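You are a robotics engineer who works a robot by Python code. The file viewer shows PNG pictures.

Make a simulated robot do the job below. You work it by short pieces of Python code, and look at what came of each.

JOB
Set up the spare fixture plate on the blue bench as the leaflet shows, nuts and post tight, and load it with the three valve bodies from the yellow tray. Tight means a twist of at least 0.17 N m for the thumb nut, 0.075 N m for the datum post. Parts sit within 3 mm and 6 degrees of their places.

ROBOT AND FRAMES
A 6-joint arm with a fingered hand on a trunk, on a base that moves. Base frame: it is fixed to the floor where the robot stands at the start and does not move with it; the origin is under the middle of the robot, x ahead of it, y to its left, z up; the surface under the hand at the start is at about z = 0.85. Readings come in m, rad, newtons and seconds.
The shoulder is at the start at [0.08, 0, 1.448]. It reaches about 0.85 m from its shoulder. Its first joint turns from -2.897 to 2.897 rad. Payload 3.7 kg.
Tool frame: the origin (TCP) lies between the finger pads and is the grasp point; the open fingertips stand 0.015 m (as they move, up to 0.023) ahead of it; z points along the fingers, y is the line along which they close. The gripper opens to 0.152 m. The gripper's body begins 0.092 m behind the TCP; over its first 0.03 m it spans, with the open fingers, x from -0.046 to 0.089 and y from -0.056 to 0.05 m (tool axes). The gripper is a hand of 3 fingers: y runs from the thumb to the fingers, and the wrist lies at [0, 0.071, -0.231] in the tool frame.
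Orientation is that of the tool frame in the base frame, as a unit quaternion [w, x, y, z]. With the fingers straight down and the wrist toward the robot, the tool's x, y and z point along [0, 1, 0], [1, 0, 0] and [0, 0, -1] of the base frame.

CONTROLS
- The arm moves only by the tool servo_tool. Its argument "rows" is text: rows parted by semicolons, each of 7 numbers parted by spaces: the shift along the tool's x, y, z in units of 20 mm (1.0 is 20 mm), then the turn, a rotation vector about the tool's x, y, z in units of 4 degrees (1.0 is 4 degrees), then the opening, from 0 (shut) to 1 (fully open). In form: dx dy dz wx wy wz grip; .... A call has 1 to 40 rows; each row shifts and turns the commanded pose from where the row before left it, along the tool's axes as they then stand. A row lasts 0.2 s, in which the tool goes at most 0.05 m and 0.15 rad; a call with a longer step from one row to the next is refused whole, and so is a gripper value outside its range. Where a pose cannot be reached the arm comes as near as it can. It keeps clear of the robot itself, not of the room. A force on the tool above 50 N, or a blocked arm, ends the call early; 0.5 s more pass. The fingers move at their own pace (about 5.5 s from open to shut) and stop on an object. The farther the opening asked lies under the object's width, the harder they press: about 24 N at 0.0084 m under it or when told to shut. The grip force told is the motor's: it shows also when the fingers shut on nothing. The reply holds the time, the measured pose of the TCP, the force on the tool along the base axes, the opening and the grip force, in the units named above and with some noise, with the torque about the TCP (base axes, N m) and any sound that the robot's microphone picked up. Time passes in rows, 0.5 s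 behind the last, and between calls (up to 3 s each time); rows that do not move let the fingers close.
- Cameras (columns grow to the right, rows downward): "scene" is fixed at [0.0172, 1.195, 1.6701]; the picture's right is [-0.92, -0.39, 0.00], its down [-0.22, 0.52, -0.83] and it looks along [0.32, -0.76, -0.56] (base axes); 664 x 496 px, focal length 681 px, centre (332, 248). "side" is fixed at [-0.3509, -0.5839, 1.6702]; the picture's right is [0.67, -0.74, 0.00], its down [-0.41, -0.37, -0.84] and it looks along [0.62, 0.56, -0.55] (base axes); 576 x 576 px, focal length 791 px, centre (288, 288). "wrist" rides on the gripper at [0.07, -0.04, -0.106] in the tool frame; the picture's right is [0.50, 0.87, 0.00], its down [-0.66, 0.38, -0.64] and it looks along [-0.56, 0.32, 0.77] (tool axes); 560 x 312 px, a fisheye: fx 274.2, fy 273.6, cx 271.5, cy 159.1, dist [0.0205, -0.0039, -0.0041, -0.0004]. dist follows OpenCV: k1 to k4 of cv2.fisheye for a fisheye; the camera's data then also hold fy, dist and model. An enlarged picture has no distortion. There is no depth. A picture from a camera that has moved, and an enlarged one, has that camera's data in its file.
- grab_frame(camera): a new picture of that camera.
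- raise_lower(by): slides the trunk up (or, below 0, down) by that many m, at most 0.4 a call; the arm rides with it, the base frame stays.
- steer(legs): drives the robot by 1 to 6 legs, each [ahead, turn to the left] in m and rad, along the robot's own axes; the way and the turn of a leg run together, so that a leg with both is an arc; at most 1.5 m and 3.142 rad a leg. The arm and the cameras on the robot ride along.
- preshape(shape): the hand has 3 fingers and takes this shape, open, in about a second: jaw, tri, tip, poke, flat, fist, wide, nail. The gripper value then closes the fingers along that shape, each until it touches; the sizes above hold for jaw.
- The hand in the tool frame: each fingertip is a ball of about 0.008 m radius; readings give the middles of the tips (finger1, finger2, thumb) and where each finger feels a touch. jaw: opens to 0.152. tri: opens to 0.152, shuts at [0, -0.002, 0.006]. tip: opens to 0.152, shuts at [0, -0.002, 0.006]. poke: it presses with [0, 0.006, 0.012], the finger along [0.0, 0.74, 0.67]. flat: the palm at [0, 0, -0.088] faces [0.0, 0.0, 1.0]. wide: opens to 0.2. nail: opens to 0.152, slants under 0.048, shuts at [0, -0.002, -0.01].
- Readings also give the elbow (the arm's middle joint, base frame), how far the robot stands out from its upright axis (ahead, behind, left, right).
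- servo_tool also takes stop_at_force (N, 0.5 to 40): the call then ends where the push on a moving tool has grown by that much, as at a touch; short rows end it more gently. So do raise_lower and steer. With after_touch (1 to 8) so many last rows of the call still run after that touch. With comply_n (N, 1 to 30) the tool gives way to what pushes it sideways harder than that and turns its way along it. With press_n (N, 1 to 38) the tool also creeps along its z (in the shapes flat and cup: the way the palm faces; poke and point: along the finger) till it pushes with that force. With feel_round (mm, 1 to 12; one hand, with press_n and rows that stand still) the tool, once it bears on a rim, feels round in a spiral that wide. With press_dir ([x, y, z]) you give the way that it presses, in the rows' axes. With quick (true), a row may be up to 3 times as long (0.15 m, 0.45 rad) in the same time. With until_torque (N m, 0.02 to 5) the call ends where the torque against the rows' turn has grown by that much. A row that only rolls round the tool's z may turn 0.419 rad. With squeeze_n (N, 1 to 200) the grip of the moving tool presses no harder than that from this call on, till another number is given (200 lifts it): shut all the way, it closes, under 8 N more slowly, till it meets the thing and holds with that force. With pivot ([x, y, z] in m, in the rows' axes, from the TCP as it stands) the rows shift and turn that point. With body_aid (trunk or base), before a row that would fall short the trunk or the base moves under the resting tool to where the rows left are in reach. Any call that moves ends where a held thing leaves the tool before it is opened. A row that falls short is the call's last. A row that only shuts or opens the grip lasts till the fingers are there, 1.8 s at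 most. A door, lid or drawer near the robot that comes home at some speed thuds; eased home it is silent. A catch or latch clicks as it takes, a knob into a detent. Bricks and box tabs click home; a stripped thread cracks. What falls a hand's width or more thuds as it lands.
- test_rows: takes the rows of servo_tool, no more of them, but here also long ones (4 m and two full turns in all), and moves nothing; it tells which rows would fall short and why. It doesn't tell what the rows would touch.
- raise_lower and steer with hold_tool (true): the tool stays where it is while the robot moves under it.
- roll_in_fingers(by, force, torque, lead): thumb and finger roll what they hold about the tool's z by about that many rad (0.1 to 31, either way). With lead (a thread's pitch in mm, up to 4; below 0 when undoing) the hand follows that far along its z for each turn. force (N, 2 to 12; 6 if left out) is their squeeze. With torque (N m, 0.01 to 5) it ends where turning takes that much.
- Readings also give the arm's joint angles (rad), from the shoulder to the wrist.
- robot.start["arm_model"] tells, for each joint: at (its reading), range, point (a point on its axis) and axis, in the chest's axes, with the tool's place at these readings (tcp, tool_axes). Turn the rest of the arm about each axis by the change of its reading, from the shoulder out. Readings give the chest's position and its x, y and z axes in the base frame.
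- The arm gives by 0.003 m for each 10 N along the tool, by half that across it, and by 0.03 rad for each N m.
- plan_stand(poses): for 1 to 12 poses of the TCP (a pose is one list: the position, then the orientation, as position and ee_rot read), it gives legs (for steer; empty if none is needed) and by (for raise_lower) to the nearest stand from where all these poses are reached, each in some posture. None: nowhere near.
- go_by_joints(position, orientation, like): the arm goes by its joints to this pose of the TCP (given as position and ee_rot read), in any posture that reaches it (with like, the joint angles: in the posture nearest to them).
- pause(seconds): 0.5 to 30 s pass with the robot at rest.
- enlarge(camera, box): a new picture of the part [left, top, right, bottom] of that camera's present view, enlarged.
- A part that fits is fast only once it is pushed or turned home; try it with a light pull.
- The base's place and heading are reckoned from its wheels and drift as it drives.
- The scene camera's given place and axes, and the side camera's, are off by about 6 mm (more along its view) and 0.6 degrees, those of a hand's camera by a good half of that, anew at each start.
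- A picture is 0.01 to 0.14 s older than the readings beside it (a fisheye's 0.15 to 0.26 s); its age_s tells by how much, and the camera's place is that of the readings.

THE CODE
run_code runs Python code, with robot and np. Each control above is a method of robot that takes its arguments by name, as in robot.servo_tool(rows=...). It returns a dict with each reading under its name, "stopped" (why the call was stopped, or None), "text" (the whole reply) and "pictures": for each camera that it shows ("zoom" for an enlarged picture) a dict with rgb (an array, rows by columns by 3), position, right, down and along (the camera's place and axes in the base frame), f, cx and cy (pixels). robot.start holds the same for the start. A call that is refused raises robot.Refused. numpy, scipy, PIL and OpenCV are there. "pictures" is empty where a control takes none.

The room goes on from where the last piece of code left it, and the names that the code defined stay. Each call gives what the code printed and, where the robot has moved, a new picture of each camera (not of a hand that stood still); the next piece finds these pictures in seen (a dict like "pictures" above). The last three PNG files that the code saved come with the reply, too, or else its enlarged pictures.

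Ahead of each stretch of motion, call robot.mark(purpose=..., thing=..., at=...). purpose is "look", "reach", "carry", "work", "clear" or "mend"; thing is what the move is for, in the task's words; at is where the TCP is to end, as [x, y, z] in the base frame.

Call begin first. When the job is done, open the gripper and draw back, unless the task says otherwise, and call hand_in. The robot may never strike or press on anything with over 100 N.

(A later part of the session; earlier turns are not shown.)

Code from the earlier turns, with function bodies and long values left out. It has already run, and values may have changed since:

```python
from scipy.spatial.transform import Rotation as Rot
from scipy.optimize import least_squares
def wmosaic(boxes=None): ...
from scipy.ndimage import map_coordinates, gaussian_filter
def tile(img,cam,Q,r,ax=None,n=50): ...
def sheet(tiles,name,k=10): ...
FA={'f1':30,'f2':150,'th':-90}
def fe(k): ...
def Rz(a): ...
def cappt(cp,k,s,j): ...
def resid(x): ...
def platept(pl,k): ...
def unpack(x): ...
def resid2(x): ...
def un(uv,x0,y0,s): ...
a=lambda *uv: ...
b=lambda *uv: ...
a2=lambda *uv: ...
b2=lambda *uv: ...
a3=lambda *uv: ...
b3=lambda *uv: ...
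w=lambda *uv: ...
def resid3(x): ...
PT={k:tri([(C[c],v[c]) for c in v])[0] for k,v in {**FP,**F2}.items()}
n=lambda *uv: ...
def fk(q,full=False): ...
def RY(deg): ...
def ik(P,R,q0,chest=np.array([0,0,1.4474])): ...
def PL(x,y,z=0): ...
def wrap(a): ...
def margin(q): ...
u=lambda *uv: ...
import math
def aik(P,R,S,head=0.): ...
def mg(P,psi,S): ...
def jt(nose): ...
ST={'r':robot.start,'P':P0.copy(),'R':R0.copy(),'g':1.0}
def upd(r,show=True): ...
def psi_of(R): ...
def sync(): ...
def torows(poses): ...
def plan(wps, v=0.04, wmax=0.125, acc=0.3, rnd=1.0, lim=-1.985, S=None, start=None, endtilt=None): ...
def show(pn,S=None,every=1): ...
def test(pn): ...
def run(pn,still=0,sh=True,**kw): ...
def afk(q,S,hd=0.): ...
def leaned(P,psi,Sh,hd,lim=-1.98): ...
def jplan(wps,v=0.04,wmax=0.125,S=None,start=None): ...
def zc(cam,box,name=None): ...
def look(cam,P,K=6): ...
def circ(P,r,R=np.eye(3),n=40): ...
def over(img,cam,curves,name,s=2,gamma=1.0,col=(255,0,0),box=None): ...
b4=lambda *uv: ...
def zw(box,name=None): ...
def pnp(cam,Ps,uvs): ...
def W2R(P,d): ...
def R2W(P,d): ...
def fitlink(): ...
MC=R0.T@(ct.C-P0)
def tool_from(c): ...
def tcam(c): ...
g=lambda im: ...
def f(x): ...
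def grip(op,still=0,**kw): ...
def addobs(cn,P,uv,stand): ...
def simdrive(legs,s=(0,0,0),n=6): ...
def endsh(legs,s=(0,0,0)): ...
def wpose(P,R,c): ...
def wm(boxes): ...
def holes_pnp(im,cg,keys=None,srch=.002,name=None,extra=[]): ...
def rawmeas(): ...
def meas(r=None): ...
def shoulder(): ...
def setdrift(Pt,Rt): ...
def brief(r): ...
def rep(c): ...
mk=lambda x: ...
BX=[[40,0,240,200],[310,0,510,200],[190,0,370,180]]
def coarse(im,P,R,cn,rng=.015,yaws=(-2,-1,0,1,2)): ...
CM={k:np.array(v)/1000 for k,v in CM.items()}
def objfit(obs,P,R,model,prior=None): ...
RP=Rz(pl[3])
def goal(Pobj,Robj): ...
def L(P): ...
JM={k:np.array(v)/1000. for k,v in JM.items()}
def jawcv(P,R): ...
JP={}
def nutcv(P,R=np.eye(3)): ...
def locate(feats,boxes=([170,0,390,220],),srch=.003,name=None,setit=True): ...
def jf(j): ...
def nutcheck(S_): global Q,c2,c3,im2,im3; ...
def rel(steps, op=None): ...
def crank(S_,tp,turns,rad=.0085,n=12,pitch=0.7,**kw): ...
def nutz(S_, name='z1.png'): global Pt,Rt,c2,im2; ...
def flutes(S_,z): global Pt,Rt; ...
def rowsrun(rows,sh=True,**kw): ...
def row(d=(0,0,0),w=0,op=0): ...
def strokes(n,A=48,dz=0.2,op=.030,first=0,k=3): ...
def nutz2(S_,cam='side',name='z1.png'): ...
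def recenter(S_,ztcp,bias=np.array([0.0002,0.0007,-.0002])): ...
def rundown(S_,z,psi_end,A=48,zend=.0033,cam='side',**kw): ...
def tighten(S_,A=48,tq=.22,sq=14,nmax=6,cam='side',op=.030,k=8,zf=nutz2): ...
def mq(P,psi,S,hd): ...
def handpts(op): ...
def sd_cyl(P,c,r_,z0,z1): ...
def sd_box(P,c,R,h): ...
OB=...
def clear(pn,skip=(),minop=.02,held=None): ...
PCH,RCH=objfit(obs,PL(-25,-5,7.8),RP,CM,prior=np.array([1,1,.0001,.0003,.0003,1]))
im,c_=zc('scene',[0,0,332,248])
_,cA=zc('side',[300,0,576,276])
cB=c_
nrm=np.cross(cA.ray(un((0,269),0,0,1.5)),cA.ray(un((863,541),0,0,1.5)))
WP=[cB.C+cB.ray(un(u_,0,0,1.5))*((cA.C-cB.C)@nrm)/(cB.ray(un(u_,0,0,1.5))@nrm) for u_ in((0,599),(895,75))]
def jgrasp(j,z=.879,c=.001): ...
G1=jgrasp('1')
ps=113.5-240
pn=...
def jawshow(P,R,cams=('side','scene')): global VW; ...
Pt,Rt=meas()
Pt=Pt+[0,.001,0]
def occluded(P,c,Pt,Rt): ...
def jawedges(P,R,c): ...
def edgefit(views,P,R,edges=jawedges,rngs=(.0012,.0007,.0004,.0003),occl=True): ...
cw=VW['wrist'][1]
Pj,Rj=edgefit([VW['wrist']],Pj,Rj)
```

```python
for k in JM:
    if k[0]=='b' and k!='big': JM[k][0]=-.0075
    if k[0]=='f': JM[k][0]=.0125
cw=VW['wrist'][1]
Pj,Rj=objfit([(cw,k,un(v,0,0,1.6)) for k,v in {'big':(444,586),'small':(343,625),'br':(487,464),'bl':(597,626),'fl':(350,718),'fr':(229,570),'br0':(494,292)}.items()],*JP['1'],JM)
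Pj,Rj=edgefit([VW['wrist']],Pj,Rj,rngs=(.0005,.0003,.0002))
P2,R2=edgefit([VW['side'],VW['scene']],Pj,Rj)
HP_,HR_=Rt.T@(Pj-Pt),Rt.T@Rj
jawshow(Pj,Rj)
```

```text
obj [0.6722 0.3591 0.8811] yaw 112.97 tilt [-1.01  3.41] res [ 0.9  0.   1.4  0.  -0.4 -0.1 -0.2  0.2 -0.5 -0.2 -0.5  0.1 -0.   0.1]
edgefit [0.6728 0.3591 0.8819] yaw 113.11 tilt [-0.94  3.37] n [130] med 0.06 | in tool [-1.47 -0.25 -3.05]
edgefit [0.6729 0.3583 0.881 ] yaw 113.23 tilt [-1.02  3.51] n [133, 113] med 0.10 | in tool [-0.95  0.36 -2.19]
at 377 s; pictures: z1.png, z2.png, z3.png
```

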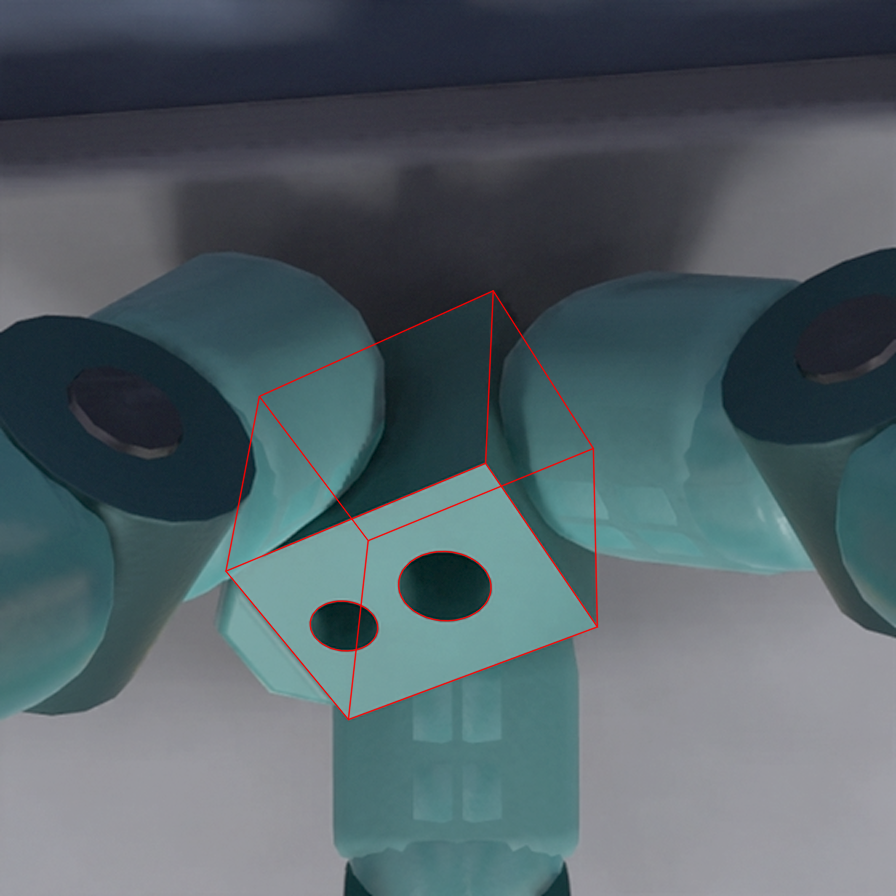

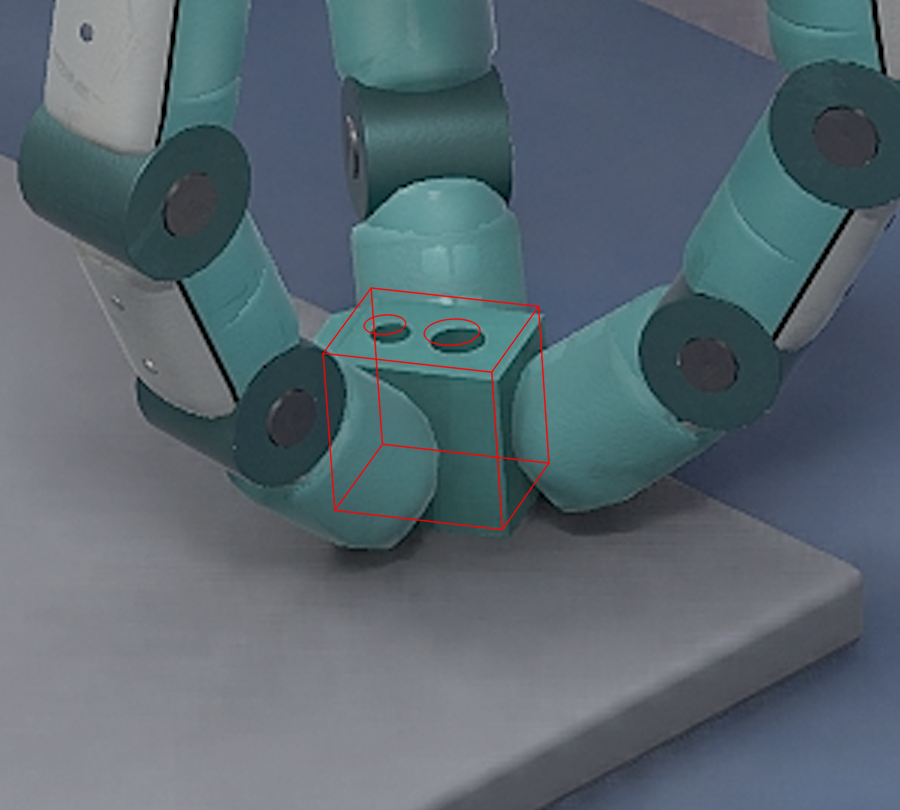

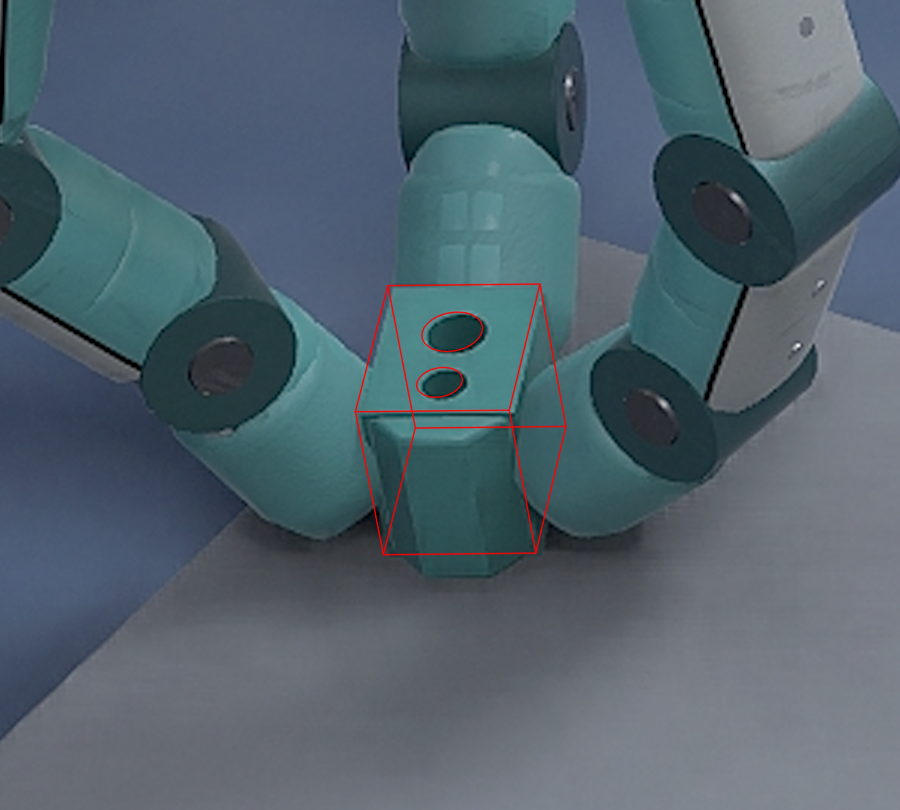

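```python
def jtarget(k,h=0.): # k: A,B,C ; h: height of the jaw's foot over the chuck's top
    an={'A':0,'B':120,'C':-120}[k]
    return PCH+RCH@(CM['pin'+k]*[1,1,0])+[0,0,.045+.020+h],RCH@Rz(np.radians(an+180))
def jerr(P,R,k):
    Pg,Rg=jtarget(k)
    print('foot errors big/small',[((P+R@(JM[h]-[0,0,.02])-Pg-Rg@(JM[h]-[0,0,.02]))*1000).round(2) for h in('big','small')],'rot',np.degrees(Rot.from_matrix(R@Rg.T).as_rotvec()).round(2))
def jmeasure(k,cams=('side',)):
    global Pt,Rt,HP_,HR_,Pj,Rj
    im,cn=wm(BX);c=holes_pnp(im,wpose(*meas(),cn));Pt,Rt=rep(c)
    Pj,Rj=Pt+Rt@HP_,Rt@HR_;jawshow(Pj,Rj,cams)
    Pj,Rj=edgefit([VW['wrist']],Pj,Rj);Pj,Rj=edgefit(list(VW.values()),Pj,Rj,rngs=(.0008,.0005,.0003,.0003))
    HP_,HR_=Rt.T@(Pj-Pt),Rt.T@Rj;jerr(Pj,Rj,k)
    for i,(im,c) in enumerate(VW.values()):
        u_=c.proj(Pj);cv=jawcv(Pj,Rj)+[PCH+RCH@CM[q] for q in CM if q[0]=='p']
        over(im,c,cv,'z%d.png'%(i+1),1.6 if i==0 else 3,.7,box=None if i==0 else (u_[0]-150,u_[1]-110,u_[0]+150,u_[1]+190))
ST['P']=Pt+(P2-Pj)
P,ps,tl_=goal(*jtarget('C',.013));print(P,ps,tl_)
pn=plan([(ST['P']+[0,0,.025],None,None,.012),([.60,.33,.96],-135,None),(P+[.02,.012,.018],ps,None),(P+[0,0,.008],ps,None,.025),(P,ps,None,.008)],endtilt=tl_)
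if clear(pn,skip=('j1',),minop=.015,held=np.array([[0,0,.009,.012]]))>0:
    robot.mark(purpose='carry',thing='jaw',at=L(P-[0,0,.013]))
    r=run(pn,still=2);jmeasure('C')
```

```text
[0.3526 0.1629 0.9646] -182.44341539567986 [ 0.0487 -0.0327  0.    ]
clearance {'chuck': (0, 15, 'held'), 'wall': (7, 0, 'cam')}
joint margin 0.125 rows 16 max tilt 0.0
at 377 s; pictures: none, as the robot has not moved
```

```python
robot.mark(purpose='carry',thing='jaw',at=L(P-[0,0,.013]))
r=run(pn,still=2);jmeasure('C')
```

```text
pos [0.3537 0.1618 0.9669] psi 177.75 tilt [1.75 2.32] | t: 381.0 | wrist_force: [0.9, 0.3, -0.1] | mean force: [0.13, -0.26, -0.44] | torque: [-0.04, 0.01, 0.01] | grip_width: 0.0148 | grip_force: 8.1 | fingertips: [[0.0108, 0.0068, 0.0054], [-0.0139, 0.0083, 0.006], [0.0, -0.0152, 0.005]] | touch: [[0.0066, 0.0028, 0.0061], [-0.0111, 0.0035, 0.0064], [-0.0026, -0.0094, 0.0056]] | joint angles: [1.871, -0.073, 0.0, 2.004, 0.77, -1.866, 1.847] | joints allow a turn about the tool's z of: [1.047, -0.175] | trunk 1.4782
holes 11 of 11 rms 0.11
TRUE [0.3534 0.1625 0.9667] psi 177.68 tilt [1.78 2.18] true-read [-0.31  0.74 -0.23] -0.08 true-cmd [ 0.78 -0.43  2.05] 0.12
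edgefit [0.3532 0.1634 0.9697] yaw 57.17 tilt [-2.02 -2.19] n [131] med 0.13 | in tool [-0.99  0.11 -2.97]
edgefit [0.3532 0.1635 0.9695] yaw 57.22 tilt [-1.95 -2.25] n [131, 80] med 0.13 | in tool [-1.08  0.17 -2.82]
foot errors big/small [array([ 1.04,  0.02, 14.81]), array([ 1.02,  0.02, 15.22])] rot [ 2.26 -1.96  0.05]
at 381 s; pictures: scene, wrist, side, z1.png, z2.png
```

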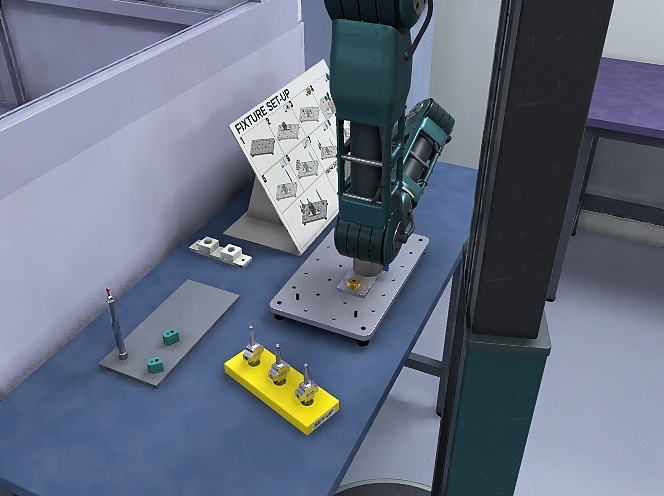

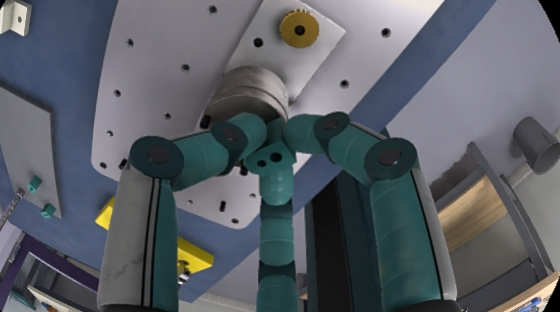

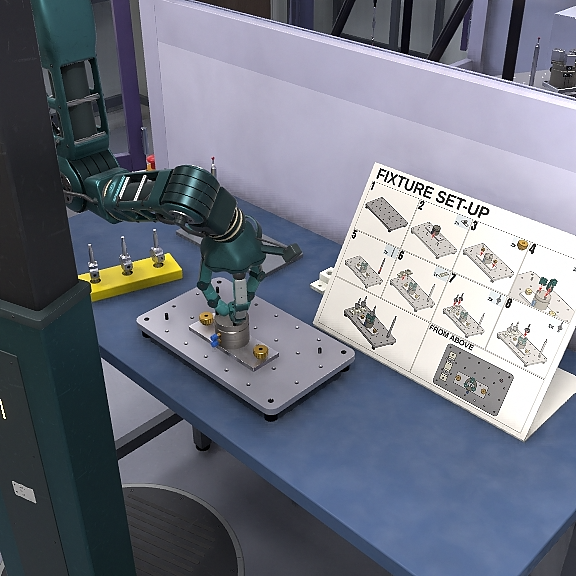

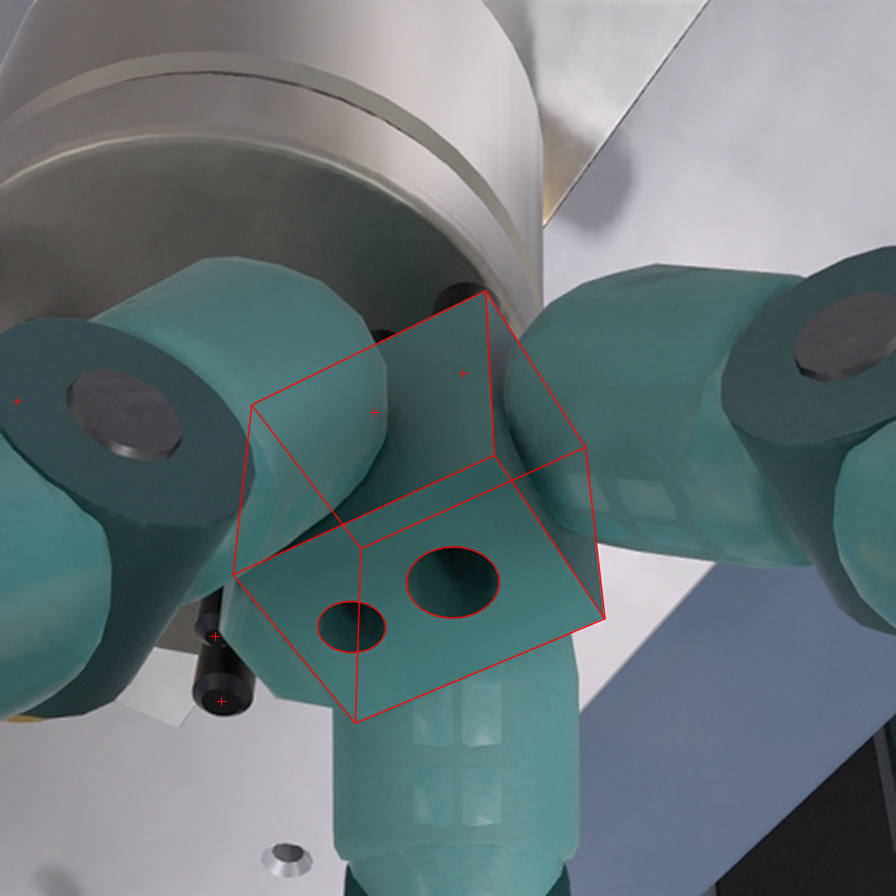

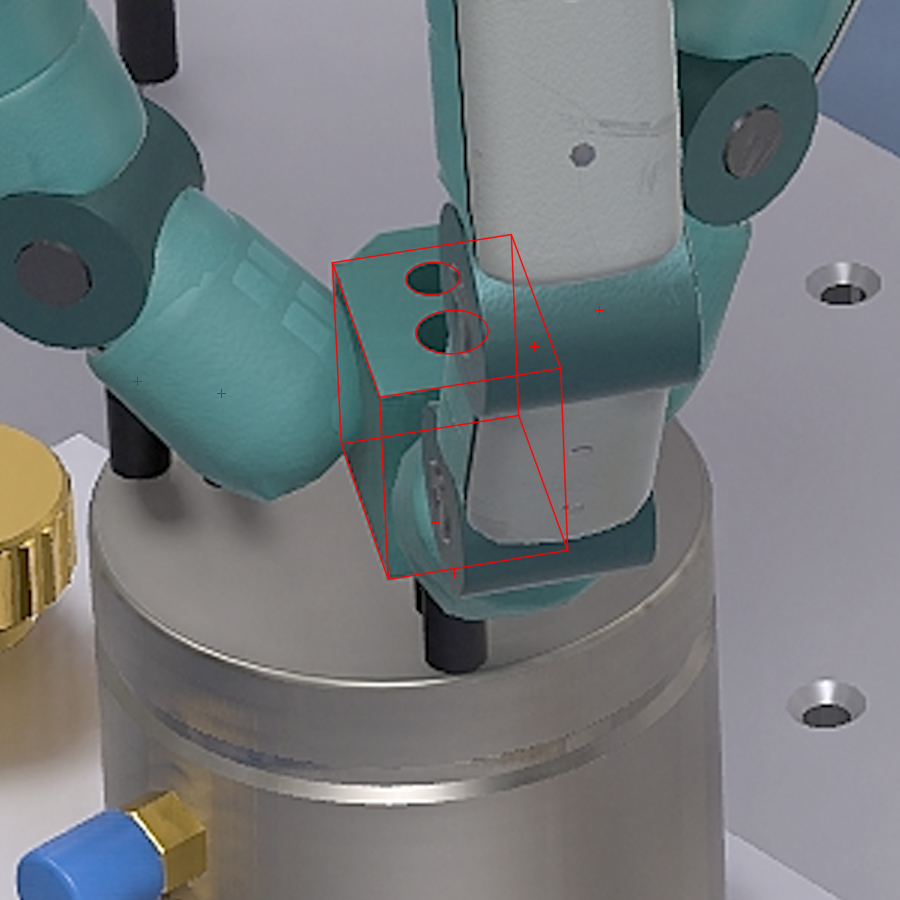

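```python
ST['P'],ST['R']=Pt,Rt
P,ps,tl_=goal(*jtarget('C',.011));print(P,ps,tl_)
r=run(plan([(P,ps,None,.003)],endtilt=tl_,rnd=.5),still=2);jmeasure('C')
```

```text
[0.3529 0.1631 0.9629] -182.37907046657352 [-0.0013  0.0031 -0.    ]
pos [0.3518 0.164  0.9641] psi 177.67 tilt [-0.16  0.17] | t: 382.5 | wrist_force: [1.4, 0.3, -1.2] | mean force: [0.14, -0.06, -0.21] | torque: [0.0, -0.01, 0.02] | grip_width: 0.015 | grip_force: 7.9 | fingertips: [[0.011, 0.0068, 0.006], [-0.0139, 0.0083, 0.006], [0.0, -0.0152, 0.005]] | touch: [[0.006, 0.0032, 0.0063], [-0.0108, 0.0029, 0.0064], [-0.0032, -0.0104, 0.0065]] | joint angles: [1.843, -0.101, 0.0, 2.03, 0.723, -1.826, 1.827] | joints allow a turn about the tool's z of: [1.047, -0.175] | trunk 1.4782
holes 10 of 10 rms 0.12
TRUE [0.3528 0.163  0.9627] psi 177.61 tilt [-0.22 -0.01] true-read [ 1.   -0.91 -1.44] -0.06 true-cmd [-0.14 -0.11 -0.25] -0.01
edgefit [0.3528 0.1639 0.9654] yaw 57.13 tilt [ 0.65 -0.67] n [129] med 0.12 | in tool [-0.88  0.04 -2.72]
edgefit [0.3527 0.164  0.9652] yaw 57.05 tilt [ 0.54 -0.63] n [129, 79] med 0.21 | in tool [-1.01  0.12 -2.55]
foot errors big/small [array([-0.29,  0.03, 10.48]), array([-0.28,  0.03, 10.51])] rot [ 0.63  0.54 -0.1 ]
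at 382 s; pictures: scene, wrist, side, z1.png, z2.png
```

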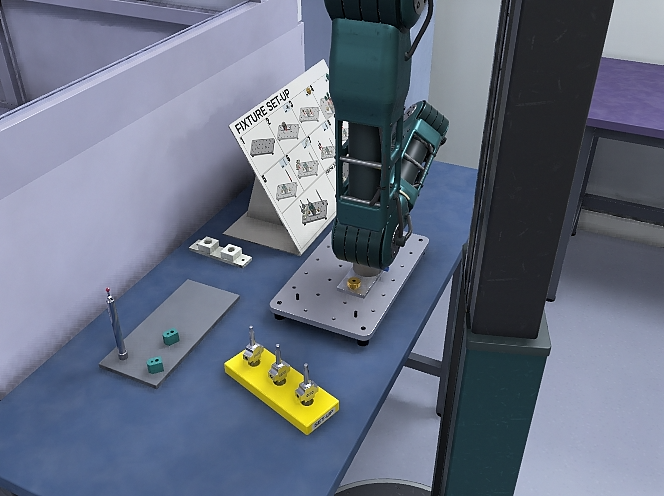

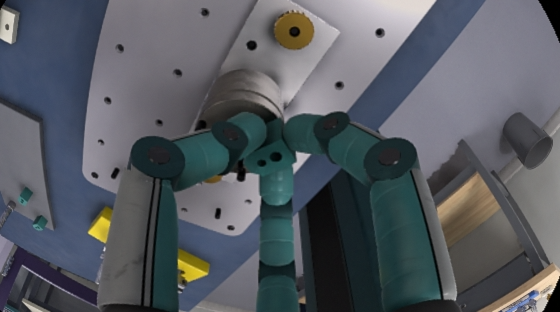

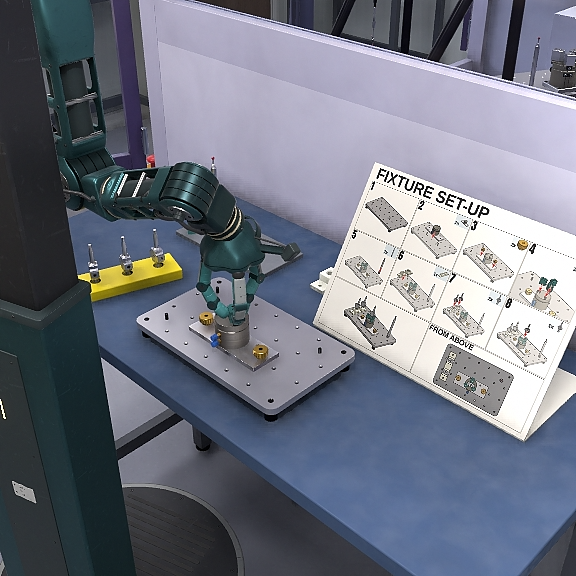

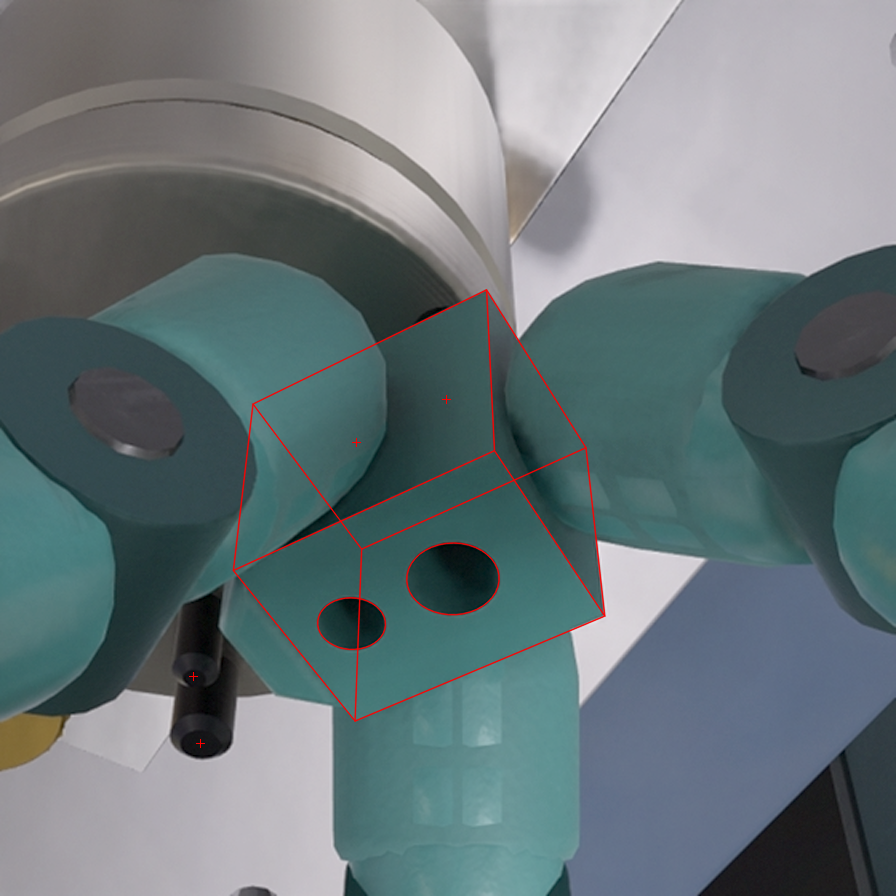

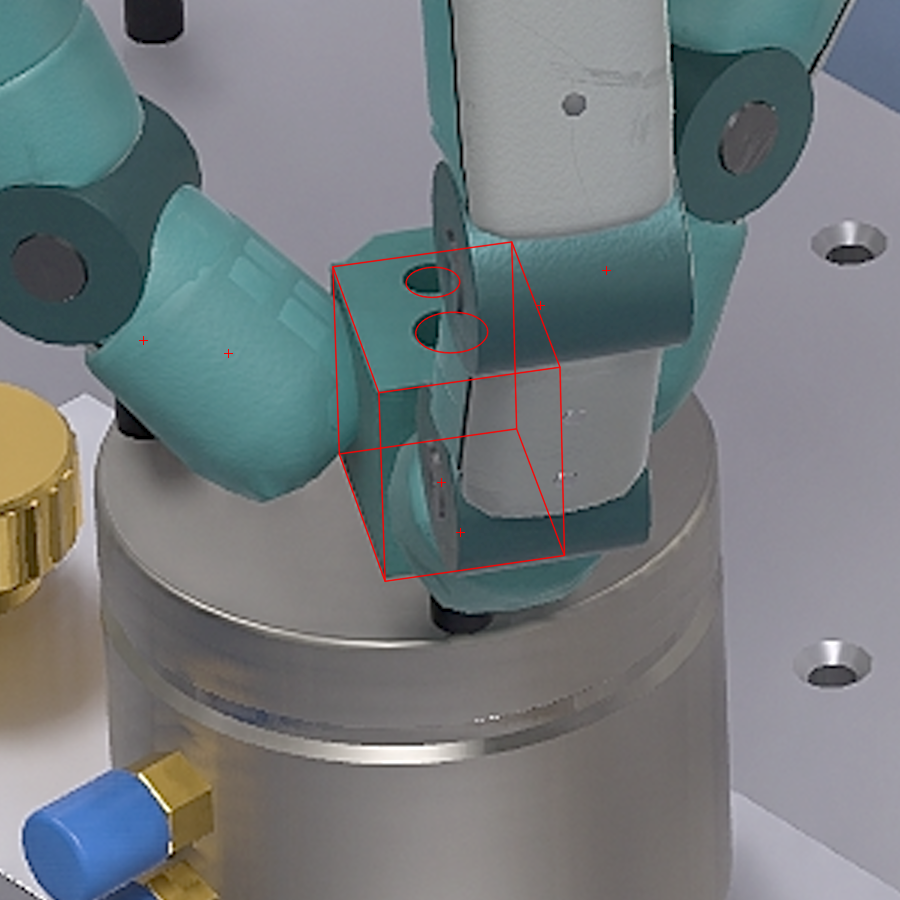

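```python
r=run(rel([(.2,0,-1.5,1),(0,0,-7,4),(0,0,-5,5)]),still=2,stop_at_force=4);jmeasure('C')
```

```text
pos [0.3527 0.1635 0.9513] psi 177.67 tilt [-0.08  0.08] | t: 385.1 | wrist_force: [-0.9, 0.2, 0.8] | torque: [0.0, 0.0, -0.01] | grip_width: 0.0159 | grip_force: 7.6 | fingertips: [[0.0111, 0.0067, 0.0051], [-0.0139, 0.0083, 0.006], [0.0, -0.0152, 0.005]] | touch: [[0.0063, 0.0035, 0.0057], [-0.0109, 0.003, 0.0067], [-0.0027, -0.0103, 0.0059]] | joint angles: [1.841, -0.108, 0.0, 1.991, 0.717, -1.791, 1.799] | joints allow a turn about the tool's z of: [1.047, -0.349] | stopped in row 11: the force on the tool changed by as much as was asked; the commanded pose now lies on the row's line, as far along as the tool got | trunk 1.4781
STOPPED stopped in row 11: the force on the tool changed by as much as was asked; the commanded pose now lies on the row's line, as far along as the tool got
holes 8 of 8 rms 0.09
TRUE [0.3533 0.1631 0.9515] psi 177.61 tilt [-0.19  0.02] true-read [ 0.66 -0.37  0.16] -0.06 true-cmd [ 0.66 -0.37  0.16] -0.06
edgefit [0.3533 0.1642 0.9548] yaw 57.15 tilt [ 0.13 -0.15] n [130] med 0.10 | in tool [-1.16  0.13 -3.34]
edgefit [0.3532 0.1643 0.9547] yaw 57.17 tilt [ 0.14 -0.13] n [131, 81] med 0.12 | in tool [-1.24  0.18 -3.22]
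foot errors big/small [array([ 0.36,  0.14, -0.05]), array([ 0.35,  0.14, -0.05])] rot [0.13 0.14 0.02]
at 385 s; pictures: scene, wrist, side, z1.png, z2.png
```

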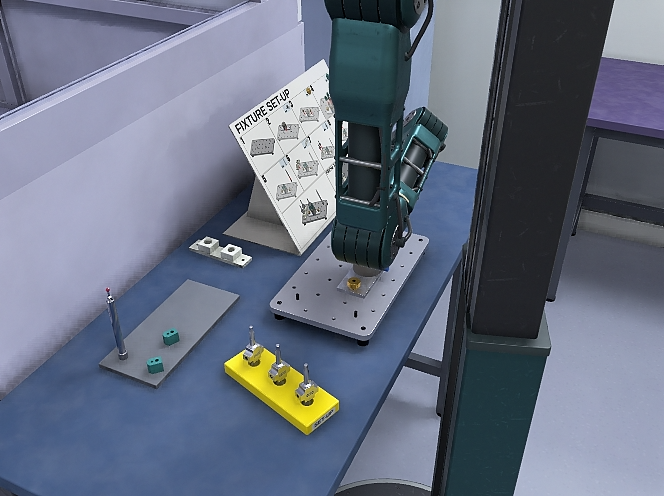

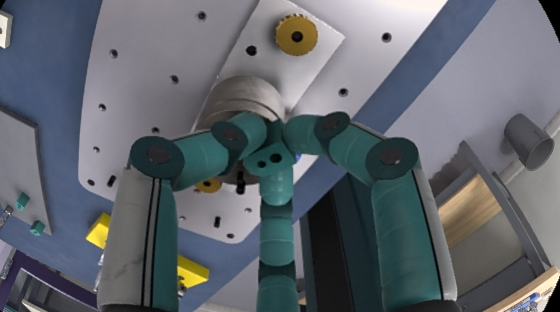

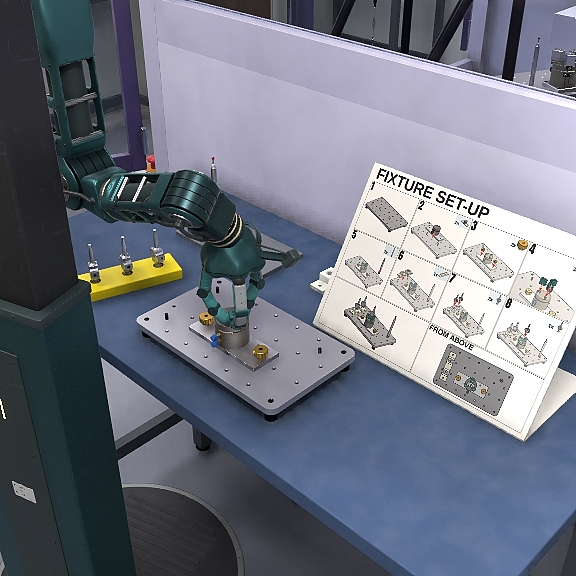

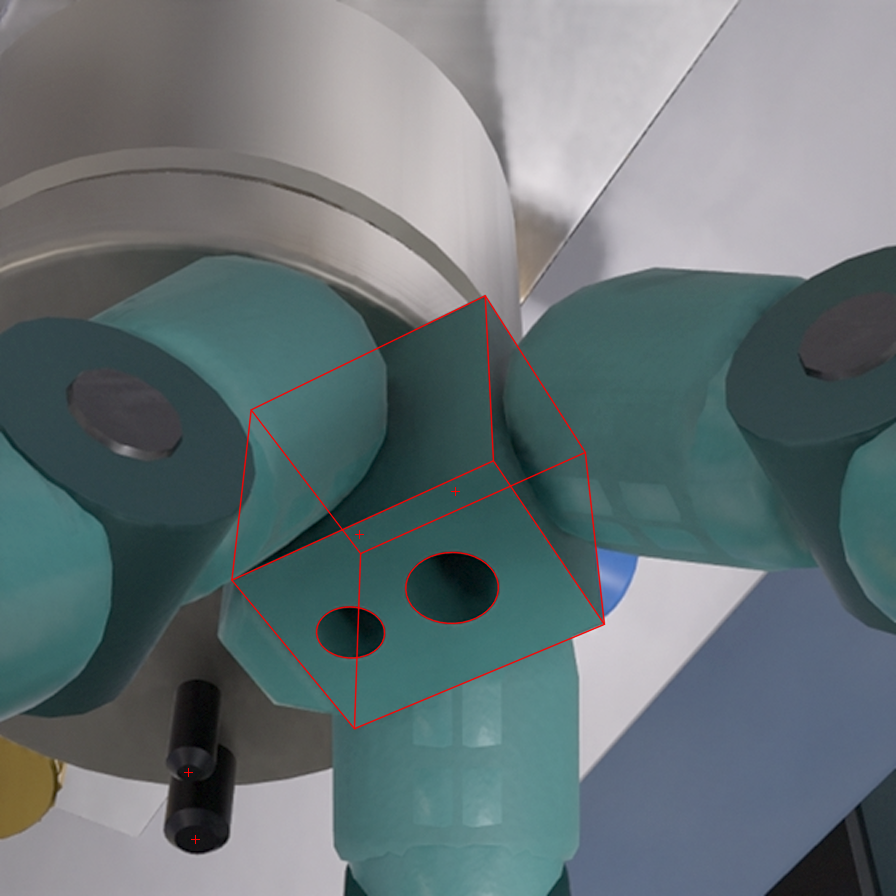

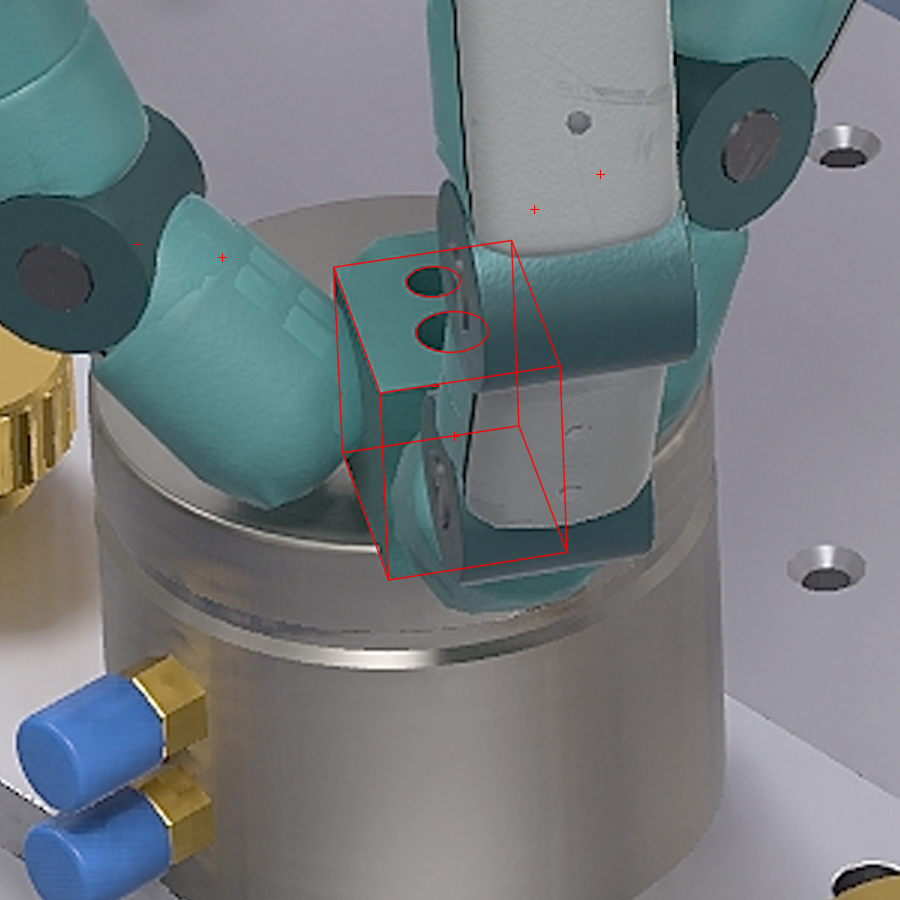

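```python
JP['1']=(Pj,Rj)
ST['P'],ST['R']=Pt,Rt
G3=jgrasp('3',z=.8805,c=.0012);ps=-79
H3=G3+[-.007,-.005,.022]
pn=plan([(ST['P']+[0,0,.026],None,.030,.012),([.42,.27,.985],-160,.031),([.545,.49,.955],-85,.031),(H3+[-.005,-.004,.012],ps,.031,.025),(H3,ps,.031,.01)],start=(ST['P'],ST['R'],.030/.152))
if clear(pn,skip=('j1','chuck'))>.003:
    robot.mark(purpose='clear',thing='jaw',at=L(ST['P']))
    r=grip(.030)
    robot.mark(purpose='reach',thing='jaw',at=L(G3))
    r=run(pn,still=2)
    Pt,Rt=locate(jf('3'),boxes=([200,50,350,200],),setit=False)
    im2,c2=zw([200,0,500,300]);c2=wpose(Pt,Rt,c2);over(im2,c2,jawcv(*JP['3'])+[circ([*PT['ball'][:2],z],.006) for z in(.88,.92,.96)],'z2.png',2,.7)
    im3,c3=look('scene',G3+[.03,0,.05],4);over(im3,c3,[],'z3.png',1.6,.7)
```

```text
clearance {'post': (15, 22, 'f1'), 'j2': (34, 22, 'f1'), 'j3': (12, 22, 'f1')}
joint margin 0.112 rows 23 max tilt 0.0
pos [0.3528 0.1635 0.9508] psi 177.67 tilt [-0.08  0.08] | t: 386.3 | wrist_force: [-0.3, -0.2, -0.4] | mean force: [-0.34, 0.16, 0.72] | torque: [0.02, -0.02, 0.01] | grip_width: 0.029 | grip_force: 0.1 | fingertips: [[0.0186, 0.0109, 0.0059], [-0.0202, 0.0116, 0.0056], [0.0004, -0.0229, 0.0066]] | joint angles: [1.841, -0.108, 0.0, 1.99, 0.716, -1.789, 1.798] | joints allow a turn about the tool's z of: [1.047, -0.349] | trunk 1.4782
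pos [0.5949 0.5415 0.9026] psi -78.87 tilt [-0.01  0.11] | t: 391.4 | wrist_force: [-0.4, -0.6, -0.5] | mean force: [0.24, -0.16, -0.11] | torque: [0.01, 0.02, 0.0] | grip_width: 0.0311 | grip_force: 0.0 | fingertips: [[0.0216, 0.0115, 0.0064], [-0.0202, 0.0116, 0.0056], [0.0, -0.0252, 0.0059]] | joint angles: [0.112, 0.08, 0.0, 1.593, 0.703, -1.679, 1.602] | joints allow a turn about the tool's z of: [1.222, -0.524] | trunk 1.4782
2 feats res [ 0.1 -0.1 -0.1  0.1 -0.3  0.2 -0.   0.  -0.   0. ]
TRUE [0.5944 0.5417 0.9026] psi -78.87 tilt [-0.01  0.12] true-read [-0.48  0.25 -0.03] 0.00 true-cmd [-0.96 -0.1   0.07] 0.13
at 391 s; pictures: scene, wrist, side, z2.png, z3.png
```

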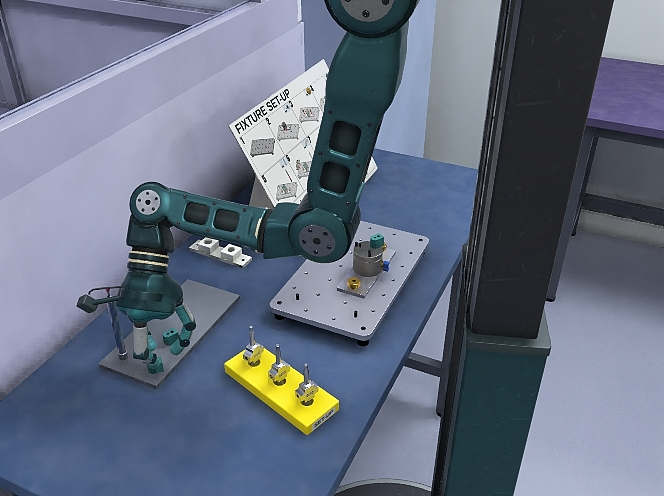

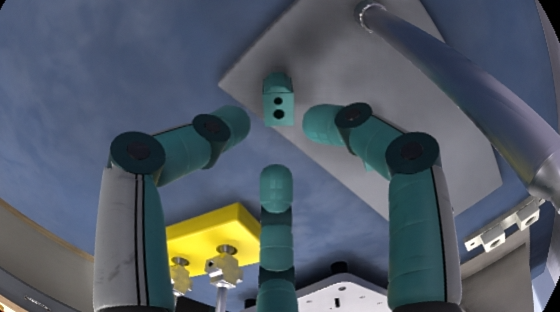

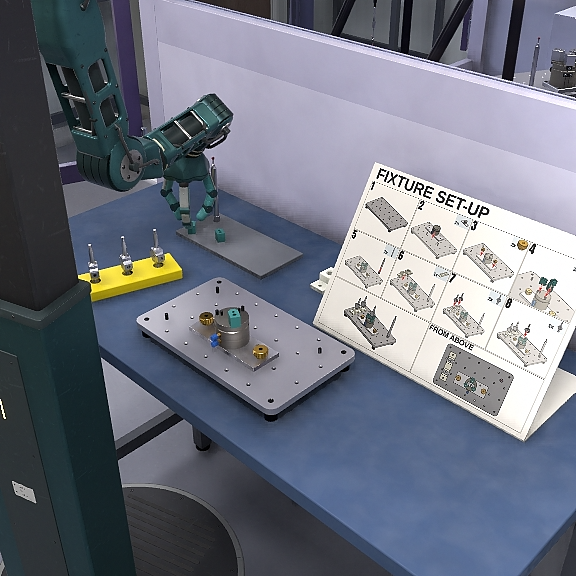

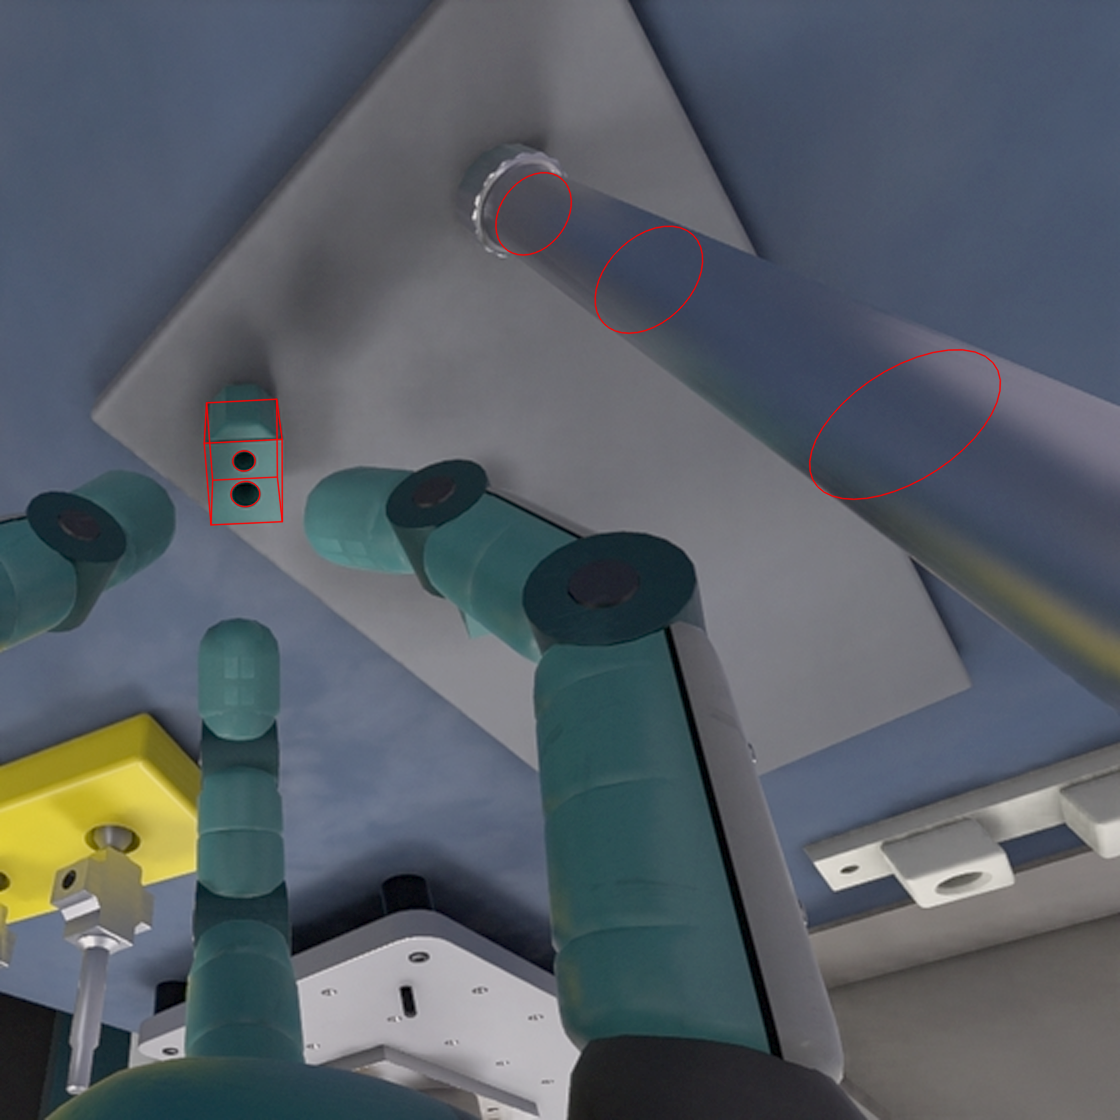

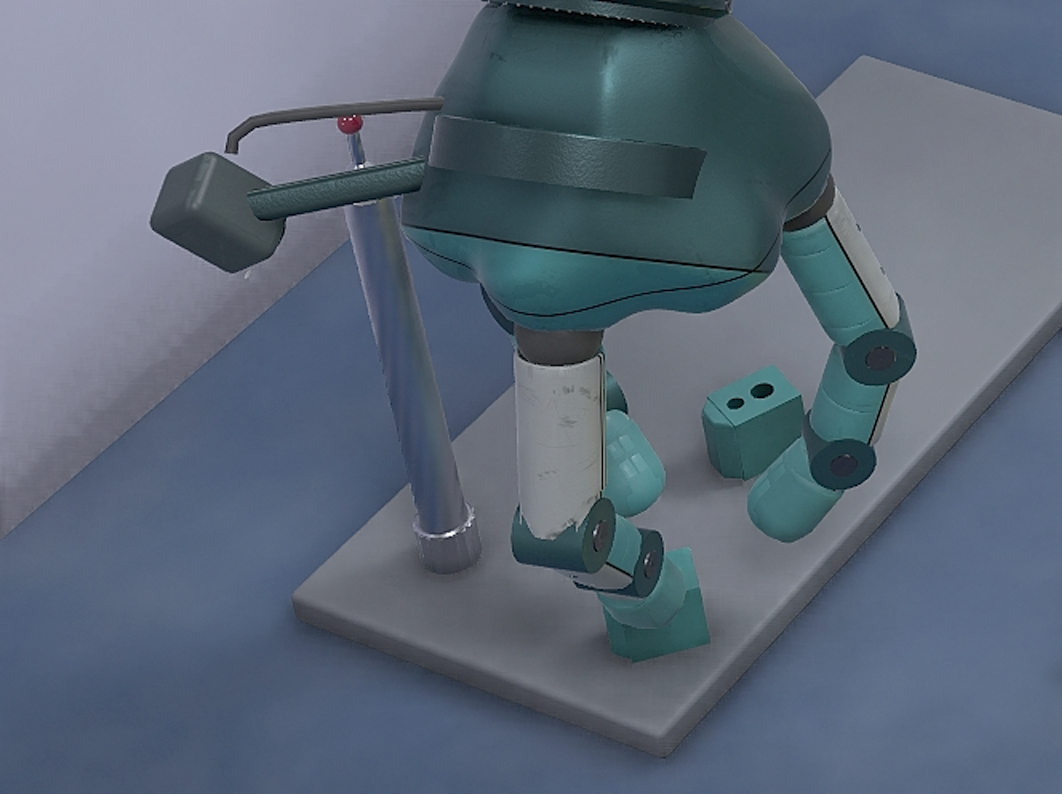

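```python
e,t=fe('f1');ctl=tcam(c2)
for u_,w_ in(((604,584),.0095),((434,490),.0087)):
    d=ctl.ray(un(u_,0,0,2));s=(-w_-MC@t)/(d@t);X=MC+d*s;print('hinge r,z',X@e,X[2])
ST['P']=Pt
pn=plan([(G3+[0,0,.015],ps,.030,.007),(G3,ps,.028,.007)],rnd=.6)
if clear(pn,skip=('j3',))>.003:
    r=run(pn)
    r=grip(0.0,still=2,squeeze_n=8)
    Pt,Rt=meas();Pj,Rj=JP['3'][0]+JP['3'][1]@[.002,0,.001],Rz(np.radians(-2))@JP['3'][1]@Rot.from_rotvec([0,.05,0]).as_matrix()
    jawshow(Pj,Rj)
    Pj,Rj=edgefit([VW['wrist']],Pj,Rj,rngs=(.002,.0012,.0007,.0004,.0003));P2,R2=edgefit([VW['side'],VW['scene']],Pj,Rj)
    jawshow(Pj,Rj)
```

```text
hinge r,z 0.053642611387647504 -0.04298602701622546
hinge r,z 0.04090496930015242 -0.009662522917653737
clearance {'post': (7, 2, 'f1'), 'j2': (35, 0, 'f1')}
joint margin 0.339 rows 6 max tilt 0.0
pos [0.6032 0.5471 0.8826] psi -78.87 tilt [-0.01  0.11] | t: 392.9 | wrist_force: [-0.8, -0.2, 0.0] | torque: [0.01, -0.01, 0.01] | grip_width: 0.0292 | grip_force: 0.1 | fingertips: [[0.0192, 0.0113, 0.0063], [-0.0202, 0.0107, 0.0059], [0.0003, -0.0228, 0.0063]] | joint angles: [0.099, 0.113, 0.0, 1.471, 0.7, -1.602, 1.553] | joints allow a turn about the tool's z of: [1.222, -0.698] | trunk 1.4782
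pos [0.6028 0.547  0.8826] psi -78.87 tilt [-0.01  0.11] | t: 394.5 | wrist_force: [-0.1, 0.5, 0.1] | mean force: [0.02, 0.0, 0.22] | torque: [-0.02, -0.01, 0.0] | grip_width: 0.0162 | grip_force: 7.7 | fingertips: [[0.0132, 0.0078, 0.0061], [-0.0122, 0.0071, 0.0063], [-0.0004, -0.0159, 0.0056]] | touch: [[0.011, 0.0033, 0.006], [-0.0067, 0.0036, 0.0051], [0.0035, -0.0109, 0.006]] | joint angles: [0.099, 0.112, 0.0, 1.471, 0.7, -1.602, 1.553] | joints allow a turn about the tool's z of: [1.222, -0.698] | trunk 1.4782
edgefit [0.6027 0.547  0.8825] yaw 42.47 tilt [3.49 1.83] n [82] med 0.06 | in tool [-0.1   0.03  0.08]
edgefit [0.6027 0.5472 0.881 ] yaw 43.08 tilt [3.26 1.79] n [58, 108] med 0.19 | in tool [-0.03 -0.22  1.56]
at 395 s; pictures: scene, wrist, side, z1.png, z2.png, z3.png
```

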